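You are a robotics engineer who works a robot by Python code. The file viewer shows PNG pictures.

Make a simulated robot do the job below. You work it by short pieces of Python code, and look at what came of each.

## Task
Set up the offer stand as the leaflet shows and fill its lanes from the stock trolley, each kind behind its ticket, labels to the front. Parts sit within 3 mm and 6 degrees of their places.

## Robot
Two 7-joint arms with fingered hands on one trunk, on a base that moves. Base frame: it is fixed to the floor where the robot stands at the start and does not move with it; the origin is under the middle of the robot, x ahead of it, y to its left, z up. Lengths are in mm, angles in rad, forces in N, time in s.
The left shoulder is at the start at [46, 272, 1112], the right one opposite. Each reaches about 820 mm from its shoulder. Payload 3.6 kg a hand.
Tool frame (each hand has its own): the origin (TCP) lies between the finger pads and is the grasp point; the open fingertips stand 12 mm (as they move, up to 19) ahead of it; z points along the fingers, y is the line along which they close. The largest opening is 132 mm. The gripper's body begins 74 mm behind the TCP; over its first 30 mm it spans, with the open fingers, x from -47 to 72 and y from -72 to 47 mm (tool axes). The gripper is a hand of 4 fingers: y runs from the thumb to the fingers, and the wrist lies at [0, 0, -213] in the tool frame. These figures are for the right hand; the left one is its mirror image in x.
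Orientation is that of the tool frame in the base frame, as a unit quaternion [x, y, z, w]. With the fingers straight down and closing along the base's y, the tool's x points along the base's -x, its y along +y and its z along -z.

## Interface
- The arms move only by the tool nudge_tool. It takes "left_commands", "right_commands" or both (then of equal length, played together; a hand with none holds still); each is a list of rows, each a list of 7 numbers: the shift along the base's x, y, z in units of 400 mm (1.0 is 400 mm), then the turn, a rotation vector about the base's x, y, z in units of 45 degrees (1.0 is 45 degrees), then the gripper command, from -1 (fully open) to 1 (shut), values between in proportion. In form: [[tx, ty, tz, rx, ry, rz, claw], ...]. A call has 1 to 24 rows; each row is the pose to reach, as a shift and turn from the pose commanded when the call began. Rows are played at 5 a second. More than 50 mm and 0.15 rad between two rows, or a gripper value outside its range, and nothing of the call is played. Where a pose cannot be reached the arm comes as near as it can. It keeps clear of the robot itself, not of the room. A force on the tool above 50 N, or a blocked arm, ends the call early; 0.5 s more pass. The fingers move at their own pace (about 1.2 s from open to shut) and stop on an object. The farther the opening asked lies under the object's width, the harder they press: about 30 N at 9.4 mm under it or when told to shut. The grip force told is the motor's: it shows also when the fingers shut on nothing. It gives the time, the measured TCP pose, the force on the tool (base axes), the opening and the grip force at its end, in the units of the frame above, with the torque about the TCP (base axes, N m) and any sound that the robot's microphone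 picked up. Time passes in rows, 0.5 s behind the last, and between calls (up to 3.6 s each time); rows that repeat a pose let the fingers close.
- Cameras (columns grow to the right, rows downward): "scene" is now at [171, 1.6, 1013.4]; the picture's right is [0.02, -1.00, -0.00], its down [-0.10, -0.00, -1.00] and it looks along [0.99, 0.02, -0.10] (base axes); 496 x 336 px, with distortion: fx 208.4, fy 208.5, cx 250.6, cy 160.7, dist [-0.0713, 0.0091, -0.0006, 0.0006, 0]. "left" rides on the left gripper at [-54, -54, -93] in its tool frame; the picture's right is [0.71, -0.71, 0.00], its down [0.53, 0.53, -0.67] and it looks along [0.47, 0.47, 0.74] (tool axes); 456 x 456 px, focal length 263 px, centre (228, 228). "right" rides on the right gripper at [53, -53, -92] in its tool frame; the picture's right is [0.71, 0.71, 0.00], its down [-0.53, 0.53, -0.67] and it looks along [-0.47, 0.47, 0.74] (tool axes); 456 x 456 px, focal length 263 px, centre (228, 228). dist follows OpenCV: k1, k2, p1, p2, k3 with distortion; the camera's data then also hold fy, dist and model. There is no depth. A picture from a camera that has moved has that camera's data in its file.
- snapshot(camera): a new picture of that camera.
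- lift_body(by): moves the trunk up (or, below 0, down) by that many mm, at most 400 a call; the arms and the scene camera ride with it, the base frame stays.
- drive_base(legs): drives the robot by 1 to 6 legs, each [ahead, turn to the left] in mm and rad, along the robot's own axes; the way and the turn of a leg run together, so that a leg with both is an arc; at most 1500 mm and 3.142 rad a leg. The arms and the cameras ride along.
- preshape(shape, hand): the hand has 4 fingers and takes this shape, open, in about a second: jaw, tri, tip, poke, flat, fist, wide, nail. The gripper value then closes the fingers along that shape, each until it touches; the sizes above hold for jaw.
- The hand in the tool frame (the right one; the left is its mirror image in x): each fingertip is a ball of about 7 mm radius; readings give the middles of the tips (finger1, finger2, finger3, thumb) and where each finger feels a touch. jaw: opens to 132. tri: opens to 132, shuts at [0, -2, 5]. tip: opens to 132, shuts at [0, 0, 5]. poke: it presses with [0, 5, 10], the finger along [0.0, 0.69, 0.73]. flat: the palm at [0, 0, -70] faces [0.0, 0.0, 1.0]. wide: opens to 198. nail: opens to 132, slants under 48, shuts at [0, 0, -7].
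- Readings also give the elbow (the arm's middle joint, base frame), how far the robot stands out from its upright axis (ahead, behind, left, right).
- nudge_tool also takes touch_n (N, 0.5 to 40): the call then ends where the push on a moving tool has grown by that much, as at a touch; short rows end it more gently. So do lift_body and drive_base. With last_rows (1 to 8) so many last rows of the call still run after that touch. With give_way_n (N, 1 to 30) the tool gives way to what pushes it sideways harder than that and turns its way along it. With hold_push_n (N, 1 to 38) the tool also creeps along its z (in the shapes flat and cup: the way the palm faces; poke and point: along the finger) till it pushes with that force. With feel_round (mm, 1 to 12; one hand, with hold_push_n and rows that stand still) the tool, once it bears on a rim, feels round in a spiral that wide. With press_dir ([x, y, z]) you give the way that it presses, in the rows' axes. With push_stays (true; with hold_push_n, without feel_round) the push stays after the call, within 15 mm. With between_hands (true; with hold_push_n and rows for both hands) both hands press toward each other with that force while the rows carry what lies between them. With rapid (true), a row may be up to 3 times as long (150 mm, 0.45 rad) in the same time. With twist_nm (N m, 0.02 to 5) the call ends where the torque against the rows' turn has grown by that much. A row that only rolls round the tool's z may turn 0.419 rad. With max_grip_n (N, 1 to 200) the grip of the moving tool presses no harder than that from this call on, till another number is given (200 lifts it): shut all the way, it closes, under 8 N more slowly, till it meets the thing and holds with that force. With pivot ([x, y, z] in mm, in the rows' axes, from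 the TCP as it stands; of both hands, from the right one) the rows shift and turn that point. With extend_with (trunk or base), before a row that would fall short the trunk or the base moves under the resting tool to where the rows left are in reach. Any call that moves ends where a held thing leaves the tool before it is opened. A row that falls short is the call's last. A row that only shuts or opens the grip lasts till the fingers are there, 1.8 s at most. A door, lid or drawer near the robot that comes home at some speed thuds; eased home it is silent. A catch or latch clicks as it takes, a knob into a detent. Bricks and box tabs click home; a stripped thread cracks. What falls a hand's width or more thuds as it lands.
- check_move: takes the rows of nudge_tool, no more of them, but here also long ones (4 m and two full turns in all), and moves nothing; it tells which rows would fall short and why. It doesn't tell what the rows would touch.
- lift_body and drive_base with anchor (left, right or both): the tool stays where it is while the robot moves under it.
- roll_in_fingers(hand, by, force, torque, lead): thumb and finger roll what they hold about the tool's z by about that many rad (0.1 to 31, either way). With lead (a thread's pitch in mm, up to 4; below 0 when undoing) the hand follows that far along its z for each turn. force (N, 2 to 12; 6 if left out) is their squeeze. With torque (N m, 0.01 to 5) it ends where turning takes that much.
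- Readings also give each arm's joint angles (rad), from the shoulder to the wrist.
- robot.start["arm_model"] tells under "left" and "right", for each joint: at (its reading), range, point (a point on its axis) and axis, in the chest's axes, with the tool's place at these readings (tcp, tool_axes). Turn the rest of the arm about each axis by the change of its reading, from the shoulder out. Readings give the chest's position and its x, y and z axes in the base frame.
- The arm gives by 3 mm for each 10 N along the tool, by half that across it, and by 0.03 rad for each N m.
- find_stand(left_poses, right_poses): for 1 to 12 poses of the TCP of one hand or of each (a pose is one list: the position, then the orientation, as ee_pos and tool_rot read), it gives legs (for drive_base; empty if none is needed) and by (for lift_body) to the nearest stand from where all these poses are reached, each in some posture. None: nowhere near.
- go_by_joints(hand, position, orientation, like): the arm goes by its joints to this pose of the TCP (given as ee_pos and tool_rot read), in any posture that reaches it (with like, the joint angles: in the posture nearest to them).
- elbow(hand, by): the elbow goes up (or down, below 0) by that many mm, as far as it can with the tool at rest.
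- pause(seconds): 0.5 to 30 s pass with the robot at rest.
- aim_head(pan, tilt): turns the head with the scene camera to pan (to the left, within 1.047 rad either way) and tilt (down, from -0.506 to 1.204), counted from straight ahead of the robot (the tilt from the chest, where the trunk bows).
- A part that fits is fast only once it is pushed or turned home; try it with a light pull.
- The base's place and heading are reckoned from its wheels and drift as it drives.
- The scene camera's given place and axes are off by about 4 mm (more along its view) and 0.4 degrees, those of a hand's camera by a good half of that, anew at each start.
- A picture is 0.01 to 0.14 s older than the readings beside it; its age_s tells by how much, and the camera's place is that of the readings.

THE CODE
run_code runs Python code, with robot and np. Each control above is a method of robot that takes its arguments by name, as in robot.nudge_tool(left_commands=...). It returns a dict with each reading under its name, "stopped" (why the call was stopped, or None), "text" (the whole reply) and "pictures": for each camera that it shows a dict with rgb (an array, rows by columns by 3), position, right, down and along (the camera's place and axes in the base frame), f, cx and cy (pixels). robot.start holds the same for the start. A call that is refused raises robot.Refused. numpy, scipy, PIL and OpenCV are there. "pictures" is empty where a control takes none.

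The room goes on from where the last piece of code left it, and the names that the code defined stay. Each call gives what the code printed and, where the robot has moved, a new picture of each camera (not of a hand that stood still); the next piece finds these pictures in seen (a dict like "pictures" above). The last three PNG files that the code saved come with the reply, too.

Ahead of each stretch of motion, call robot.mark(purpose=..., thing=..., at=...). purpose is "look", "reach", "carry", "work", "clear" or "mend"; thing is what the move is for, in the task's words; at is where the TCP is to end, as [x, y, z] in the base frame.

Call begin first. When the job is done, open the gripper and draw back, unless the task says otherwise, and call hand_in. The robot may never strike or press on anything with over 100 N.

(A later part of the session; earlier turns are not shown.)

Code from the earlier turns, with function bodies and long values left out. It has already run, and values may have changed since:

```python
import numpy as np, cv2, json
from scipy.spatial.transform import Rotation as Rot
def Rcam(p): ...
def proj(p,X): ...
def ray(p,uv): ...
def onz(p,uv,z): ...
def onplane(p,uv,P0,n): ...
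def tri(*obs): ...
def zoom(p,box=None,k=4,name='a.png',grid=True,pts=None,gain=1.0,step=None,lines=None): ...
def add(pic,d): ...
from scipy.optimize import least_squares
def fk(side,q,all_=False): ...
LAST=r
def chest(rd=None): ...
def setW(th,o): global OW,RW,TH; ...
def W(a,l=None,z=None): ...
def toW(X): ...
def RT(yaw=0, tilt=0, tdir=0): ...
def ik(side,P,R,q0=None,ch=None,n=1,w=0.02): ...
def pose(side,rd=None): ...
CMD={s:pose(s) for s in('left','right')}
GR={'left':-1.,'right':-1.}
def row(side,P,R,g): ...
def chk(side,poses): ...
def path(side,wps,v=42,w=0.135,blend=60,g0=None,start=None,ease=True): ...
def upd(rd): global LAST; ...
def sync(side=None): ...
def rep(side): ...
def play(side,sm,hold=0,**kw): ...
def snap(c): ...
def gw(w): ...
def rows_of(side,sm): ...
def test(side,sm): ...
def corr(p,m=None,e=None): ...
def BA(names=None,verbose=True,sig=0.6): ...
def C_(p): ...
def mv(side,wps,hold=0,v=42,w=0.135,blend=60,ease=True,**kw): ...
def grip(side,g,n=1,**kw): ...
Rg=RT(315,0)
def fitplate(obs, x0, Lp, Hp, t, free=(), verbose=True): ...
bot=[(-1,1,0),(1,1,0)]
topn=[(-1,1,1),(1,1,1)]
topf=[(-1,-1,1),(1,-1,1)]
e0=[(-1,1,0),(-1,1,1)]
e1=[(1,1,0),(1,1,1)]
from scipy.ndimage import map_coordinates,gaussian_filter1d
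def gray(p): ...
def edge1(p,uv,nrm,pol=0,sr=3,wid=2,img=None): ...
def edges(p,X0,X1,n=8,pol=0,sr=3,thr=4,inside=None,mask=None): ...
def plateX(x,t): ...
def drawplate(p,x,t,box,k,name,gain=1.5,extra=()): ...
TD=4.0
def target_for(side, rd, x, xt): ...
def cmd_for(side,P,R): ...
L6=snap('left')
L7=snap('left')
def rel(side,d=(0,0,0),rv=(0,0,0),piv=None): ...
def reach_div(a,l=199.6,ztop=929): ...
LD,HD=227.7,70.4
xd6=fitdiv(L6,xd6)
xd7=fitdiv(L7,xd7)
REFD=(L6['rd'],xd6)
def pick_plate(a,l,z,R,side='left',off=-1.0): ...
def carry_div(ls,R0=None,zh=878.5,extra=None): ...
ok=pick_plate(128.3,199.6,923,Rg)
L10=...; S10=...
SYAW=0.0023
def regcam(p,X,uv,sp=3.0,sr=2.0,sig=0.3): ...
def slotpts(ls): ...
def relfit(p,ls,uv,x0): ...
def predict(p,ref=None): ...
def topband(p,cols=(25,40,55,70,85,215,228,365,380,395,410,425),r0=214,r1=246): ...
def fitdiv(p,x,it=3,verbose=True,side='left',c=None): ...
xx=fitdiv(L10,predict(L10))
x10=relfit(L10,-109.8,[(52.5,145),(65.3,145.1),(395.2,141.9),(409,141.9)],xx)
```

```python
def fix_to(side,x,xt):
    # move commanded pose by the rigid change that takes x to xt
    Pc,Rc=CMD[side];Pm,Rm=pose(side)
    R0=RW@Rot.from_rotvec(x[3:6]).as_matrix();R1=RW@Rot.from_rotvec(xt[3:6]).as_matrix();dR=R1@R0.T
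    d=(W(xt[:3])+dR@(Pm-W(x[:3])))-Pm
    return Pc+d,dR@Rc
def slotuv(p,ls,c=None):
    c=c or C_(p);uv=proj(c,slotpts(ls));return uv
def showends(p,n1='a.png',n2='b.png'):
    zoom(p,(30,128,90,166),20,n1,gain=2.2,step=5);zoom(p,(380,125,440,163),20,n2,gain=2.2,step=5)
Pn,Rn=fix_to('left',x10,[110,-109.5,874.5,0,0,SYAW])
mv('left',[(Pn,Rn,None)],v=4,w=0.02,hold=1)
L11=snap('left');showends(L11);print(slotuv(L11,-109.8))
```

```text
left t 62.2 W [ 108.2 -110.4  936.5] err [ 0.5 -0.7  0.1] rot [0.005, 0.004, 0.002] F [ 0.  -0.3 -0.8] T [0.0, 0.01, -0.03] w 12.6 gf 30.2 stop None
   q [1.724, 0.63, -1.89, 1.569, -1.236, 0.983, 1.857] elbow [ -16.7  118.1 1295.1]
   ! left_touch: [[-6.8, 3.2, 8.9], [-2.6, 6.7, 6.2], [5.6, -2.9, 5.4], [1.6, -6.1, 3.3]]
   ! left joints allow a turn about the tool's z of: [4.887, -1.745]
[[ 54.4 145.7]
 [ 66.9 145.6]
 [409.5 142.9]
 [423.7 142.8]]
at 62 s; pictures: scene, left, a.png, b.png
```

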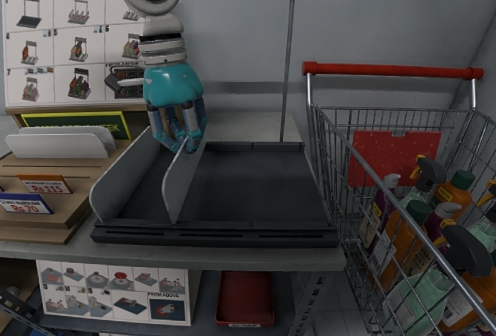

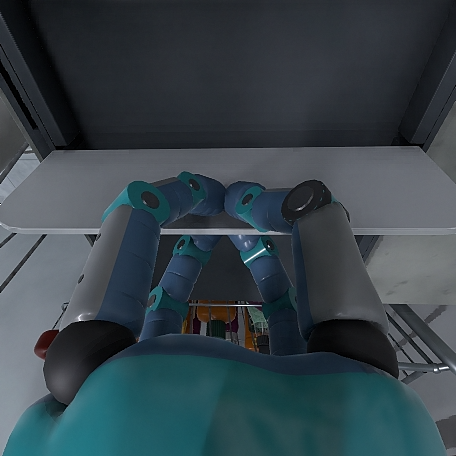

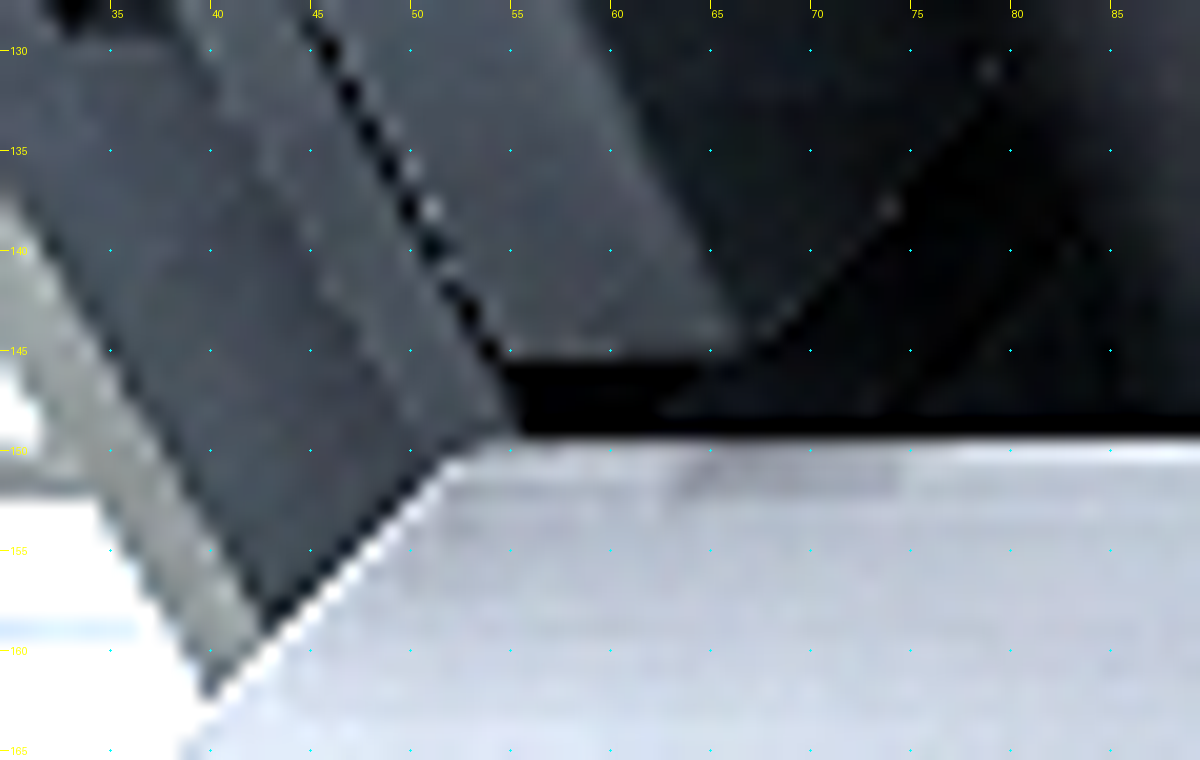

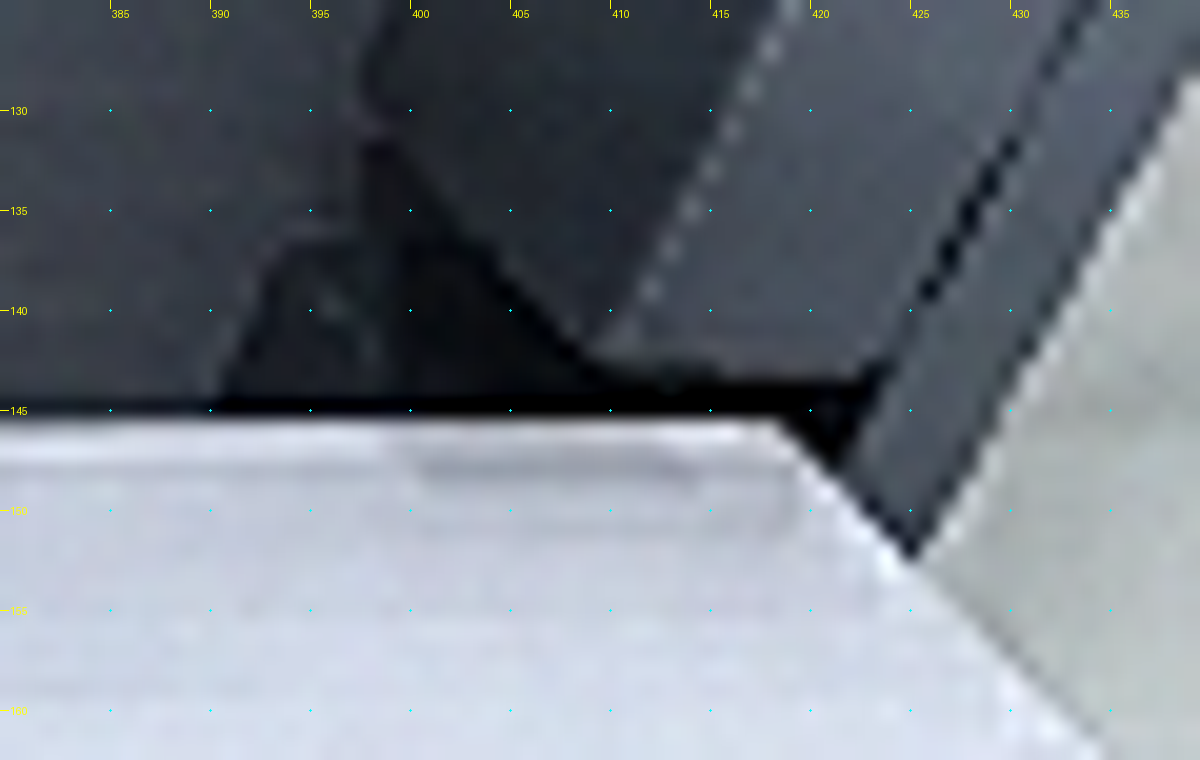

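```python
REFD2=(L10['rd'],xx)
x11=relfit(L11,-109.8,[(54.3,145.4),(67,145.3),(409.3,142.8),(423.6,142.9)],fitdiv(L11,predict(L11,REFD2),verbose=False))
def insert_div(x,ls,bias=0.25):
    robot.mark(purpose="work",thing="divider",at=(CMD['left'][0]-[0,0,x[2]-853.5]).tolist())
    Pb,Rb=fix_to('left',x,[110,ls+bias,x[2],x[3]*.5,x[4]*.5,SYAW]);h=x[2]-871.5
    sm=[(Pb,Rb,1)]*2+[(Pb+[0,0,-dz],Rb,1) for dz in (h-1,h+1,h+3,h+6,h+10,h+14,h+17,h+19,h+21,h+23)]
    z0=pose('left')[0][2];play('left',sm,touch_n=5);d=z0-pose('left')[0][2]
    print('went down',round(d,1),'of',round(h+18.5,1));return d>h+15
ok=insert_div(x11,-109.8)
L12=snap('left');S12=snap('scene');zoom(L12,(0,110,456,260),3,'a.png',gain=1.9)
```

```text
reg [ 0.   0.1 -0.1 -0.   0.3 -0.8] res [ 0.1  0.  -0.1  0.   0.1  0.1 -0.1 -0.1]
plate [ 108.2 -110.   874.6] [-0.0026, 0.006, 0.0051]  off: a -1.8  lateral front -0.55 rear 0.07  height front 3.8 rear 2.4
left t 64.2 W [ 111.8 -108.9  929.8] err [0. 0. 0.] rot [0.0, 0.0, 0.0] F [1.8 0.3 0.4] T [0.03, 0.04, -0.03] w 12.3 gf 29.9 stop stopped in row 8 (left hand): the force on the tool changed by as much as was asked; the commanded pose now lies on the row's line, as far along as the tool got
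   q [1.709, 0.62, -1.892, 1.55, -1.239, 0.979, 1.847] elbow [ -14.3  115.5 1290.7]
   ! left_touch: [[-6.8, 4.6, 7.7], [-2.8, 6.3, 7.4], [5.1, -2.8, 5.6], [2.0, -6.2, 2.7]]
   ! left joints allow a turn about the tool's z of: [4.887, -1.745]
   ! stopped in row 8 (left hand): the force on the tool changed by as much as was asked; the commanded pose now lies on the row's line, as far along as the tool got
went down 6.7 of 21.6
at 64 s; pictures: scene, left, a.png
```

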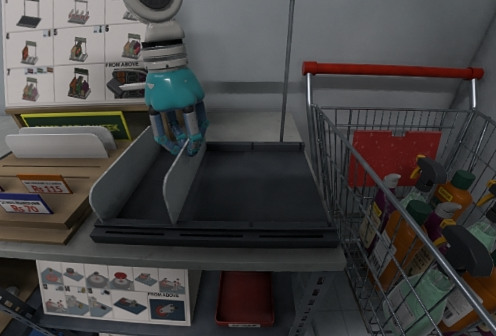

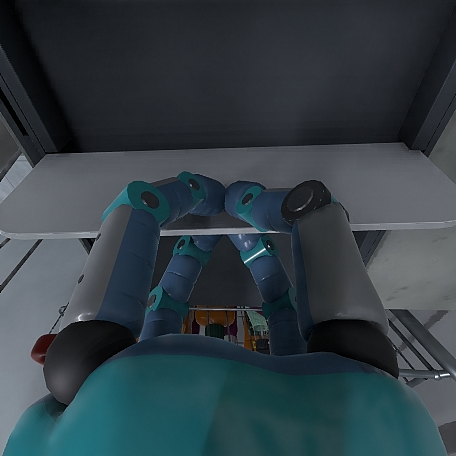

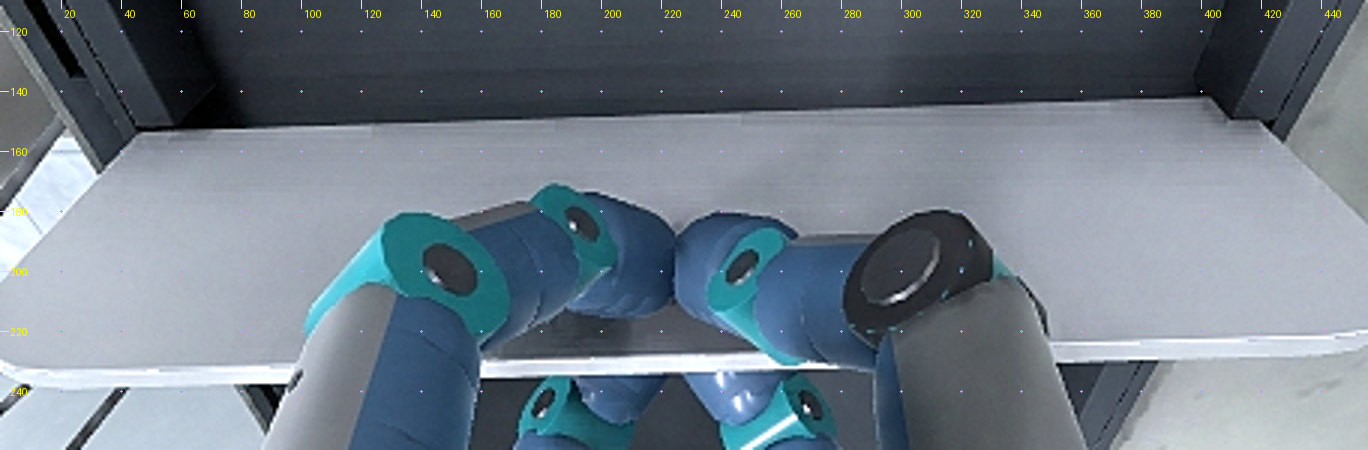

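```python
zoom(L12,(25,132,85,170),20,'a.png',gain=2.4,step=5);zoom(L12,(385,128,445,166),20,'b.png',gain=2.4,step=5)
zoom(S12,(150,190,200,235),22,'c.png',gain=2.4,step=5)
g=gray(L12)
for col in (44,46,48,50,53,60): print(col,g[146:158,col].round(0))
print(slotuv(L12,-109.8))
```

```text
44 [31. 31. 33. 26.  0. 12. 28. 34. 31. 21. 76. 84.]
46 [31. 30. 31. 30. 30. 34.  1.  0. 45. 74. 65. 71.]
48 [29. 30. 29. 29. 29. 32.  8.  0. 85. 70. 70. 77.]
50 [31. 31. 29. 29. 27. 31. 15.  0. 83. 70. 66. 72.]
53 [31. 32. 27. 26. 28. 30.  0. 12. 78. 69. 67. 75.]
60 [ 8.  9.  8. 10.  6.  0.  0. 32. 67. 65. 61. 73.]
[[ 45.4 152.3]
 [ 58.2 152.3]
 [408.7 150. ]
 [423.3 149.9]]
at 64 s; pictures: a.png, b.png, c.png
```

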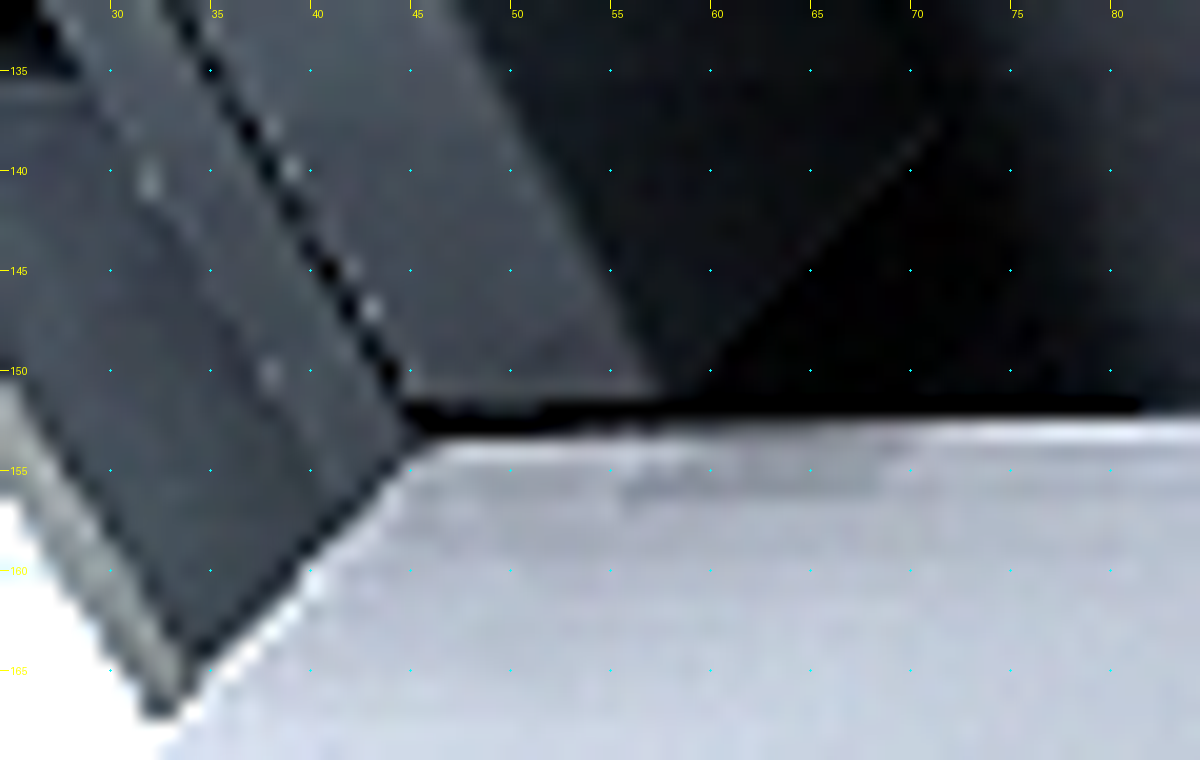

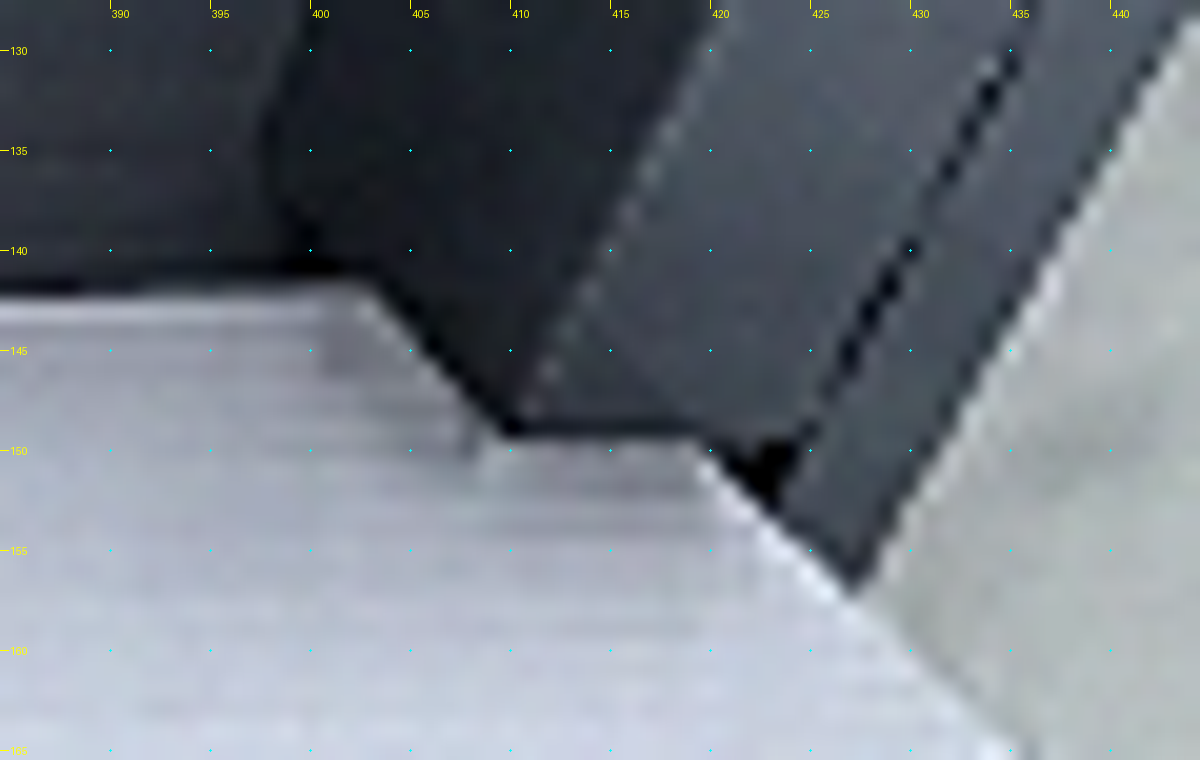

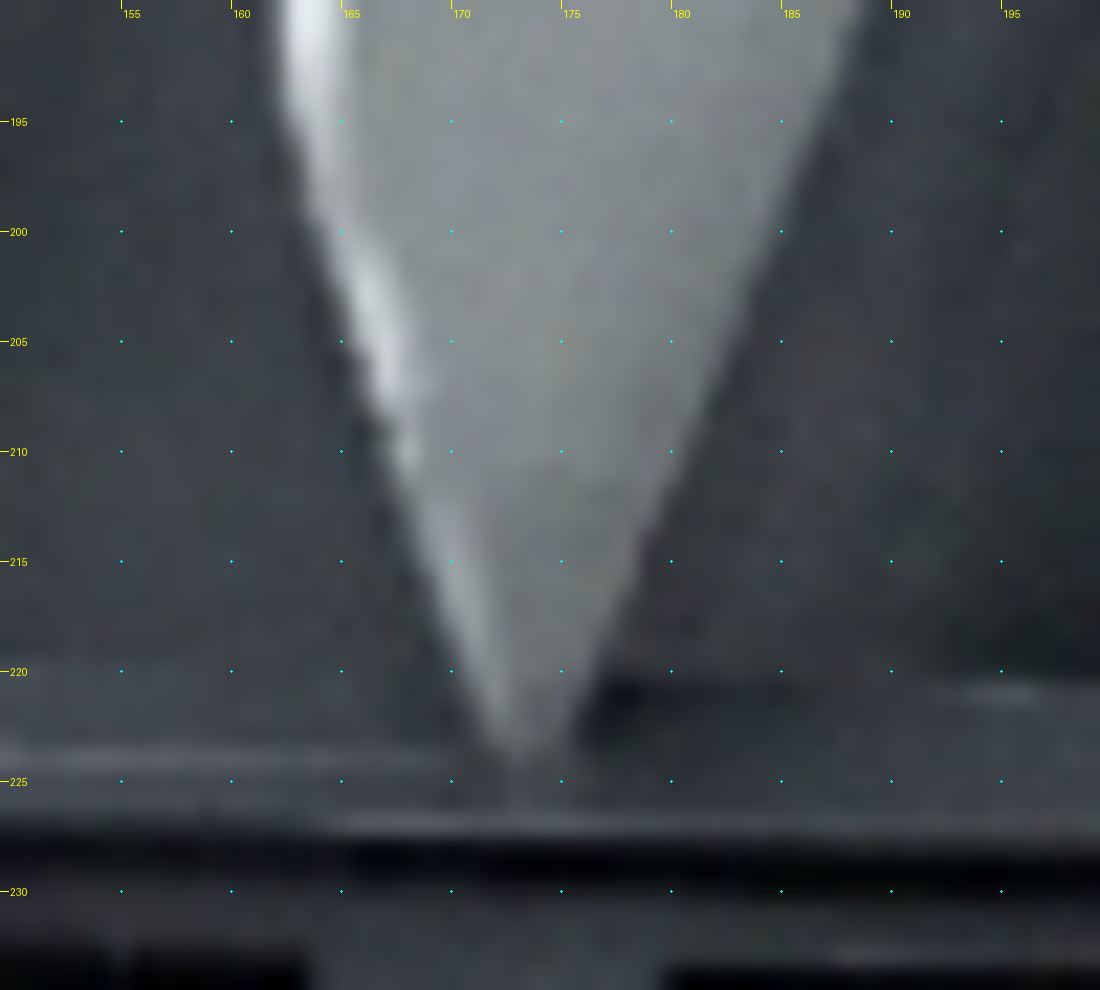

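```python
xg=predict(L12,REFD2);xg[4]+=0.045;xg[0]-=2
x12=fitdiv(L12,xg,verbose=False);x12=relfit(L12,-109.8,[(45,151.8),(57.9,151.8),(410,149.4),(424.5,149.4)],x12)
piv=W(223,-109.8,862)
Pb,Rb=rel('left',(2.0,0,0.3),(0,0,-0.003),piv)
sm=[(Pb,Rb,1)]*2
for f in (.2,.45,.7,1.):
    dR=Rot.from_rotvec(RW@np.array([0,-x12[4]*f,0])).as_matrix();sm.append((piv+dR@(Pb-piv),dR@Rb,1))
Pe,Re,_=sm[-1]
sm+=[(Pe+[0,0,-dz],Re,1) for dz in (3,6,8,10,12,14)]
z0=pose('left')[0][2];play('left',sm,touch_n=4);print(z0-pose('left')[0][2])
L13=snap('left');S13=snap('scene');zoom(L13,(0,110,456,260),3,'a.png',gain=2.2)
```

```text
reg [-0.2  0.1  0.7 -0.   0.1 -0.1] res [ 0.   0.  -0.  -0.  -0.1  0.   0.1 -0. ]
plate [ 109.1 -109.6  867.3] [-0.0036, 0.0479, 0.0027]  off: a -0.9  lateral front 0.14 rear 0.23  height front 1.0 rear -9.5
left t 65.8 W [ 111.4 -109.2  928.1] err [0. 0. 0.] rot [0.0, 0.0, 0.0] F [ 2.5 -0.8  1.7] T [0.0, 0.2, -0.01] w 13.6 gf 29.9 stop stopped in row 6 (left hand): the force on the tool changed by as much as was asked; the commanded pose now lies on the row's line, as far along as the tool got
   q [1.716, 0.628, -1.902, 1.578, -1.271, 0.953, 1.871] elbow [ -14.1  119.2 1291.2]
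   ! left_touch: [[-7.3, 2.8, 7.7], [-2.9, 6.6, 6.6], [5.3, -3.0, 6.4], [1.9, -5.4, 2.3]]
   ! left joints allow a turn about the tool's z of: [4.887, -1.745]
   ! stopped in row 6 (left hand): the force on the tool changed by as much as was asked; the commanded pose now lies on the row's line, as far along as the tool got
1.6999999999999318
at 66 s; pictures: scene, a.png
```

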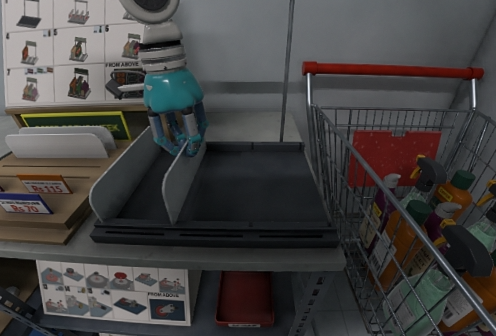

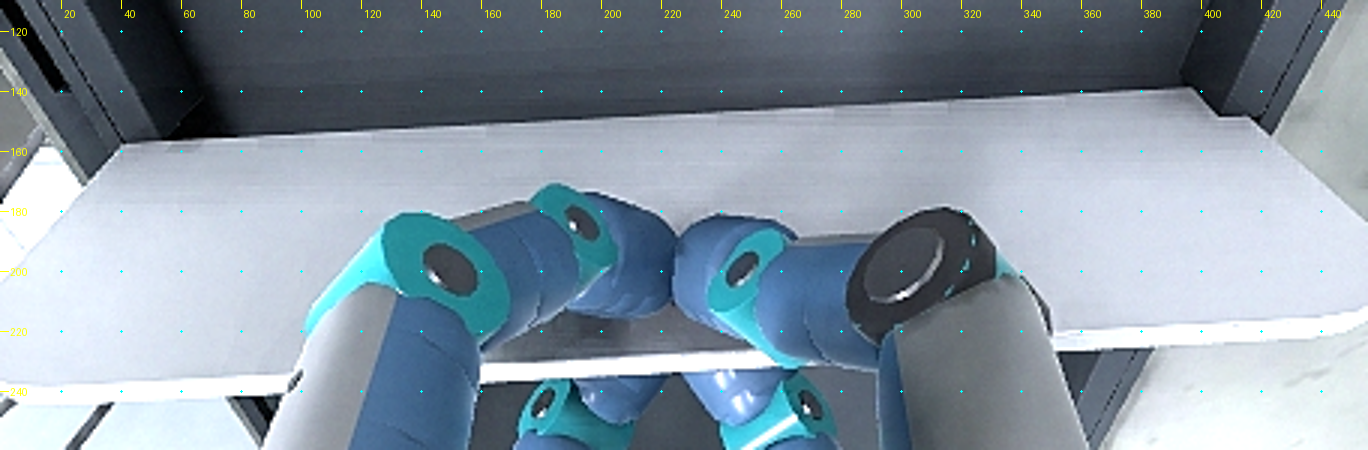

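```python
zoom(L13,(20,135,80,173),20,'a.png',gain=2.4,step=5);zoom(L13,(380,128,440,166),20,'b.png',gain=2.4,step=5)
g=gray(L13)
for col in (40,42,44,46,48,50,53): print(col,g[150:162,col].round(0))
print(slotuv(L13,-109.8))
print(LAST['text'])
```

```text
40 [33. 33. 33. 36. 47. 26.  2. 25. 72. 86. 71. 77.]
42 [34. 33. 32. 32. 31. 30. 29. 28. 92. 80. 76. 82.]
44 [32. 31. 30. 29. 32. 24. 23. 27. 84. 77. 73. 81.]
46 [33. 32. 30. 27. 27. 26. 17. 38. 82. 76. 76. 82.]
48 [31. 31. 27. 25. 25. 23. 13. 50. 71. 75. 75. 78.]
50 [21. 30. 29. 27. 27. 24. 14. 63. 73. 77. 77. 79.]
53 [11. 12. 11.  9. 13. 15. 12. 78. 74. 78. 78. 80.]
[[ 39.4 155.3]
 [ 52.6 155. ]
 [405.6 146.9]
 [420.  146.5]]
clock: 65.8
left_ee_pos: [887.1, -375.6, 928.1]
left_tool_rot: [0.969, -0.245, 0.01, 0.031]
left_contact_force: [2.6, 0.0, 1.7]
left_ft_torque: [-0.06, 0.19, -0.01]
left_grip_width: 13.6
left_grasp_force: 29.9
left_shape: jaw
left_fingertips: [[-8.2, -1.0, 3.1], [0.1, 8.0, 3.0], [7.7, 0.4, 2.3], [0.3, -8.2, 3.0]]
left_touch: [[-7.3, 2.8, 7.7], [-2.9, 6.6, 6.6], [5.3, -3.0, 6.4], [1.9, -5.4, 2.3]]
left_joint angles: [1.716, 0.628, -1.902, 1.578, -1.271, 0.953, 1.871]
left_elbow: [696.1, -198.3, 1291.2]
right_ee_pos: [954.6, -808.6, 1345.1]
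right_tool_rot: [-0.168, 0.986, 0.001, -0.001]
right_contact_force: [0.1, 0.0, 0.6]
right_ft_torque: [-0.01, 0.0, 0.01]
right_grip_width: 131.9
right_grasp_force: 0.0
right_shape: jaw
right_fingertips: [[71.9, -0.5, 4.7], [-0.1, 71.8, 5.8], [-71.3, 0.3, 4.4], [-0.2, -72.6, 5.5]]
right_joint angles: [2.171, 1.346, -1.433, 1.555, -0.963, 2.009, 2.356]
right_elbow: [821.5, -1028.3, 1422.2]
left joints allow a turn about the tool's z of: [4.887, -1.745]
trunk travel left (down, up): [-494.0, 182.0]
robot x, y, heading: [478.9, -633.2, 0.335]
stands out: [520.0, 260.0, 410.0, 558.0]
chest position: [485.1, -630.9, 1216.9]
chest axes: [[0.9435, 0.3313, -0.0123], [-0.3313, 0.9435, 0.0002], [0.0117, 0.0039, 0.9999]]
head pan, tilt: [-0.002, 0.6]
stopped in row 6 (left hand): the force on the tool changed by as much as was asked; the commanded pose now lies on the row's line, as far along as the tool got
at 66 s; pictures: a.png, b.png
```

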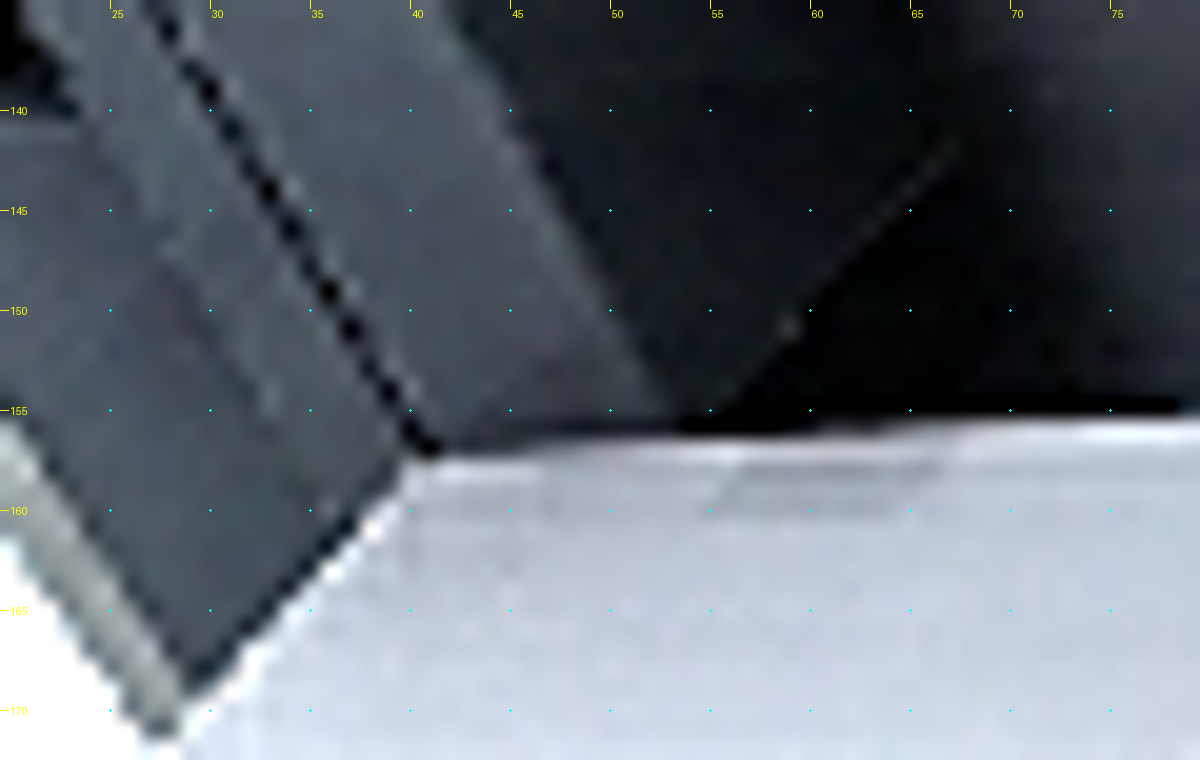

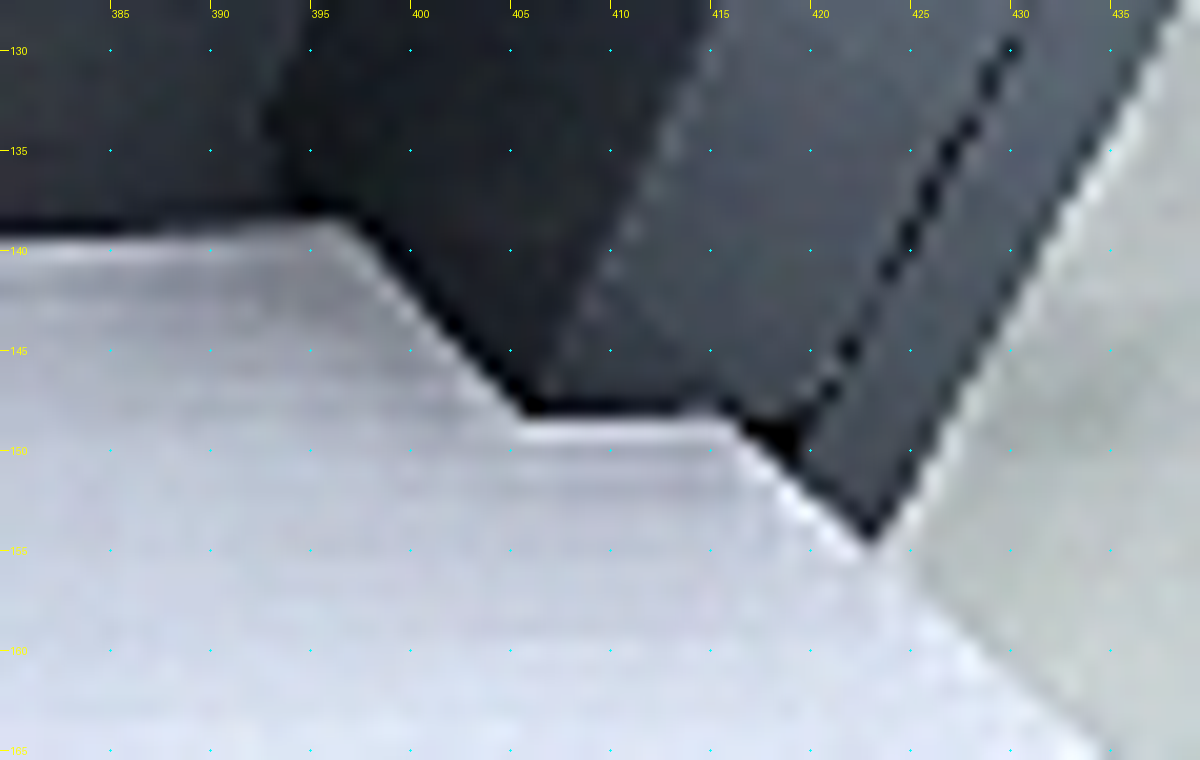

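```python
robot.mark(purpose="mend",thing="divider",at=W(112,-109.5,917).tolist())
Pb,Rb=rel('left',(1.0,-0.1,2.5));Pb2,_=rel('left',(3.0,-0.3,2.5))
play('left',[(Pb,Rb,1),(Pb2,Rb,1),(Pb2,Rb,1)])
L14=snap('left')
zoom(L14,(20,135,80,173),20,'a.png',gain=2.4,step=5);zoom(L14,(380,128,440,166),20,'b.png',gain=2.4,step=5)
```

```text
left t 66.6 W [ 112.9 -108.1  929.9] err [-1.5  1.4 -0.7] rot [-0.003, -0.008, 0.0] F [-1.1  0.6 -0.3] T [-0.09, 0.09, 0.05] w 13.7 gf 29.3 stop None
   q [1.719, 0.63, -1.902, 1.578, -1.271, 0.955, 1.871] elbow [ -15.7  117.8 1291.4]
   ! left_touch: [[-6.4, 3.0, 7.9], [-3.4, 6.8, 6.6], [4.5, -2.6, 7.0], [1.8, -6.1, 3.9]]
   ! left joints allow a turn about the tool's z of: [4.887, -1.745]
at 67 s; pictures: scene, a.png, b.png
```

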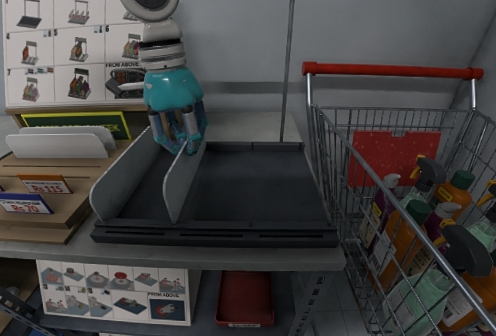

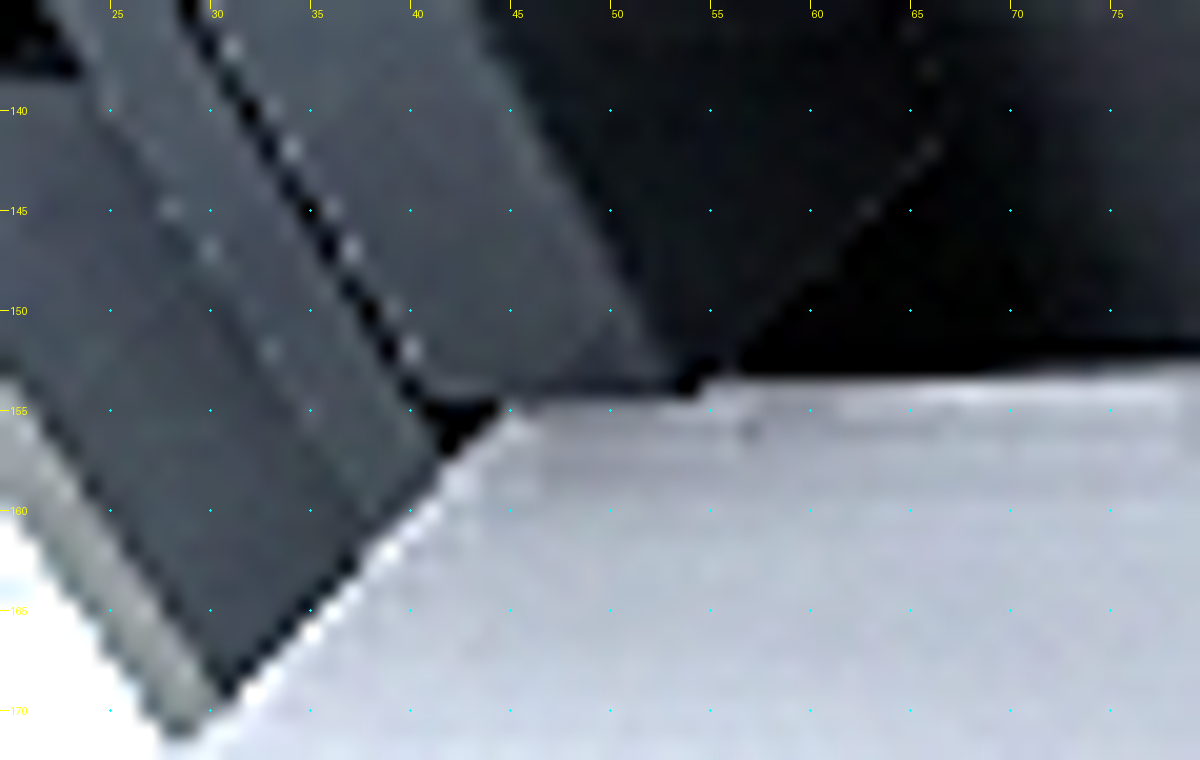

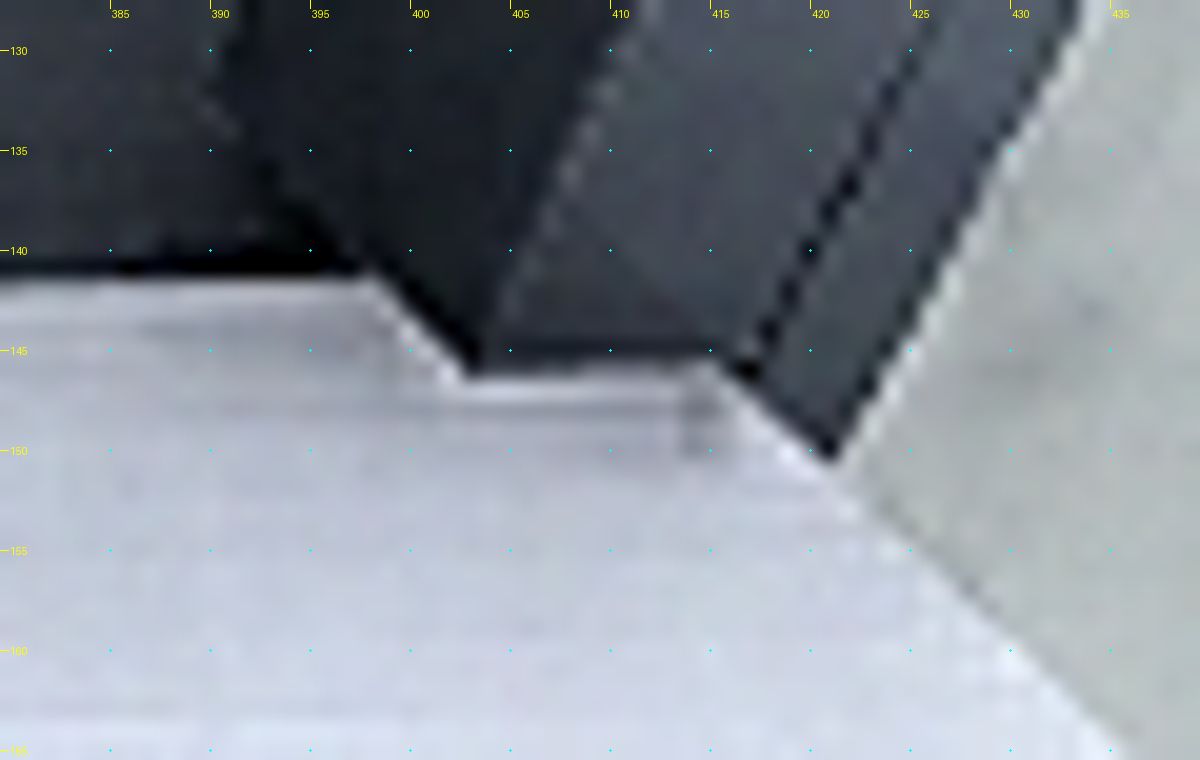

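```python
robot.mark(purpose="work",thing="divider",at=W(111,-109,916).tolist())
piv=W(110,-109.8,868);Pc,Rc=CMD['left'];sm=[]
for f,dz in ((.2,2),(.5,5),(.8,8),(1,11),(1,13),(1,15),(1,17),(1,19),(1,21)):
    dR=Rot.from_rotvec(RW@np.array([0,-0.018*f,0])).as_matrix();sm.append((piv+dR@(Pc-piv)+[0,0,-dz],dR@Rc,1))
z0=pose('left')[0][2];play('left',sm,touch_n=7);d=z0-pose('left')[0][2];print(d)
L15=snap('left');zoom(L15,(0,110,456,260),3,'a.png',gain=2.2)
def release_up(side='left',w=23):
    robot.mark(purpose="clear",thing=THING,at=(CMD[side][0]+[0,0,25]).tolist())
    Pb,Rb=CMD[side]
    play(side,[(Pb,Rb,gw(w))]*2+[(Pb+[0,0,8],Rb,gw(w)),(Pb+[0,0,25],Rb,gw(w))])
THING='divider'
if d>11:
    release_up();reach_div(162.3)
    L16=snap('left');S16=snap('scene');c=C_(L16)
    zoom(L16,(0,100,456,300),3,'b.png',gain=1.3,lines=[[tuple(q) for q in proj(c,[W(162.3+s,110,929),W(162.3+s,290,929)])] for s in(-2,2)])
    zoom(S16,(70,100,250,240),7,'c.png',gain=1.8)
```

```text
left t 68.9 W [ 110.  -109.3  916.3] err [0. 0. 0.] rot [0.0, 0.0, 0.0] F [-3.6  0.6  2. ] T [0.08, 0.08, 0.06] w 13.7 gf 29.9 stop stopped in row 9 (left hand): the force on the tool changed by as much as was asked; the commanded pose now lies on the row's line, as far along as the tool got
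   q [1.703, 0.613, -1.922, 1.583, -1.316, 0.916, 1.906] elbow [ -13.4  115.1 1285.9]
   ! left_touch: [[-7.3, 2.8, 8.7], [-2.8, 5.4, 6.2], [4.1, -3.2, 5.2], [2.1, -5.5, 3.8]]
   ! left joints allow a turn about the tool's z of: [4.887, -1.571]
   ! stopped in row 9 (left hand): the force on the tool changed by as much as was asked; the commanded pose now lies on the row's line, as far along as the tool got
13.600000000000023
left t 71.2 W [ 112.3 -106.4  941. ] err [ 2.3  2.9 -0.3] rot [0.0, -0.007, -0.002] F [-0.4 -0.1  0.7] T [0.0, 0.01, -0.02] w 20.8 gf 0.1 stop None
   q [1.744, 0.648, -1.904, 1.614, -1.297, 0.946, 1.904] elbow [ -18.4  121.1 1299.8]
   ! left joints allow a turn about the tool's z of: [4.887, -1.745]
left t 74.6 W [163.9 200.6 944.3] err [ 2.6  1.  -1.7] rot [0.001, 0.004, -0.003] F [-0.5  0.4  0.2] T [0.0, 0.01, -0.02] w 24.1 gf 0.0 stop None
   q [1.662, 1.093, -2.114, 1.326, -1.066, 1.004, 2.655] elbow [ -82.5  248.6 1306.1]
   ! left joints allow a turn about the tool's z of: [5.76, -0.524]
at 75 s; pictures: scene, left, a.png, b.png, c.png
```

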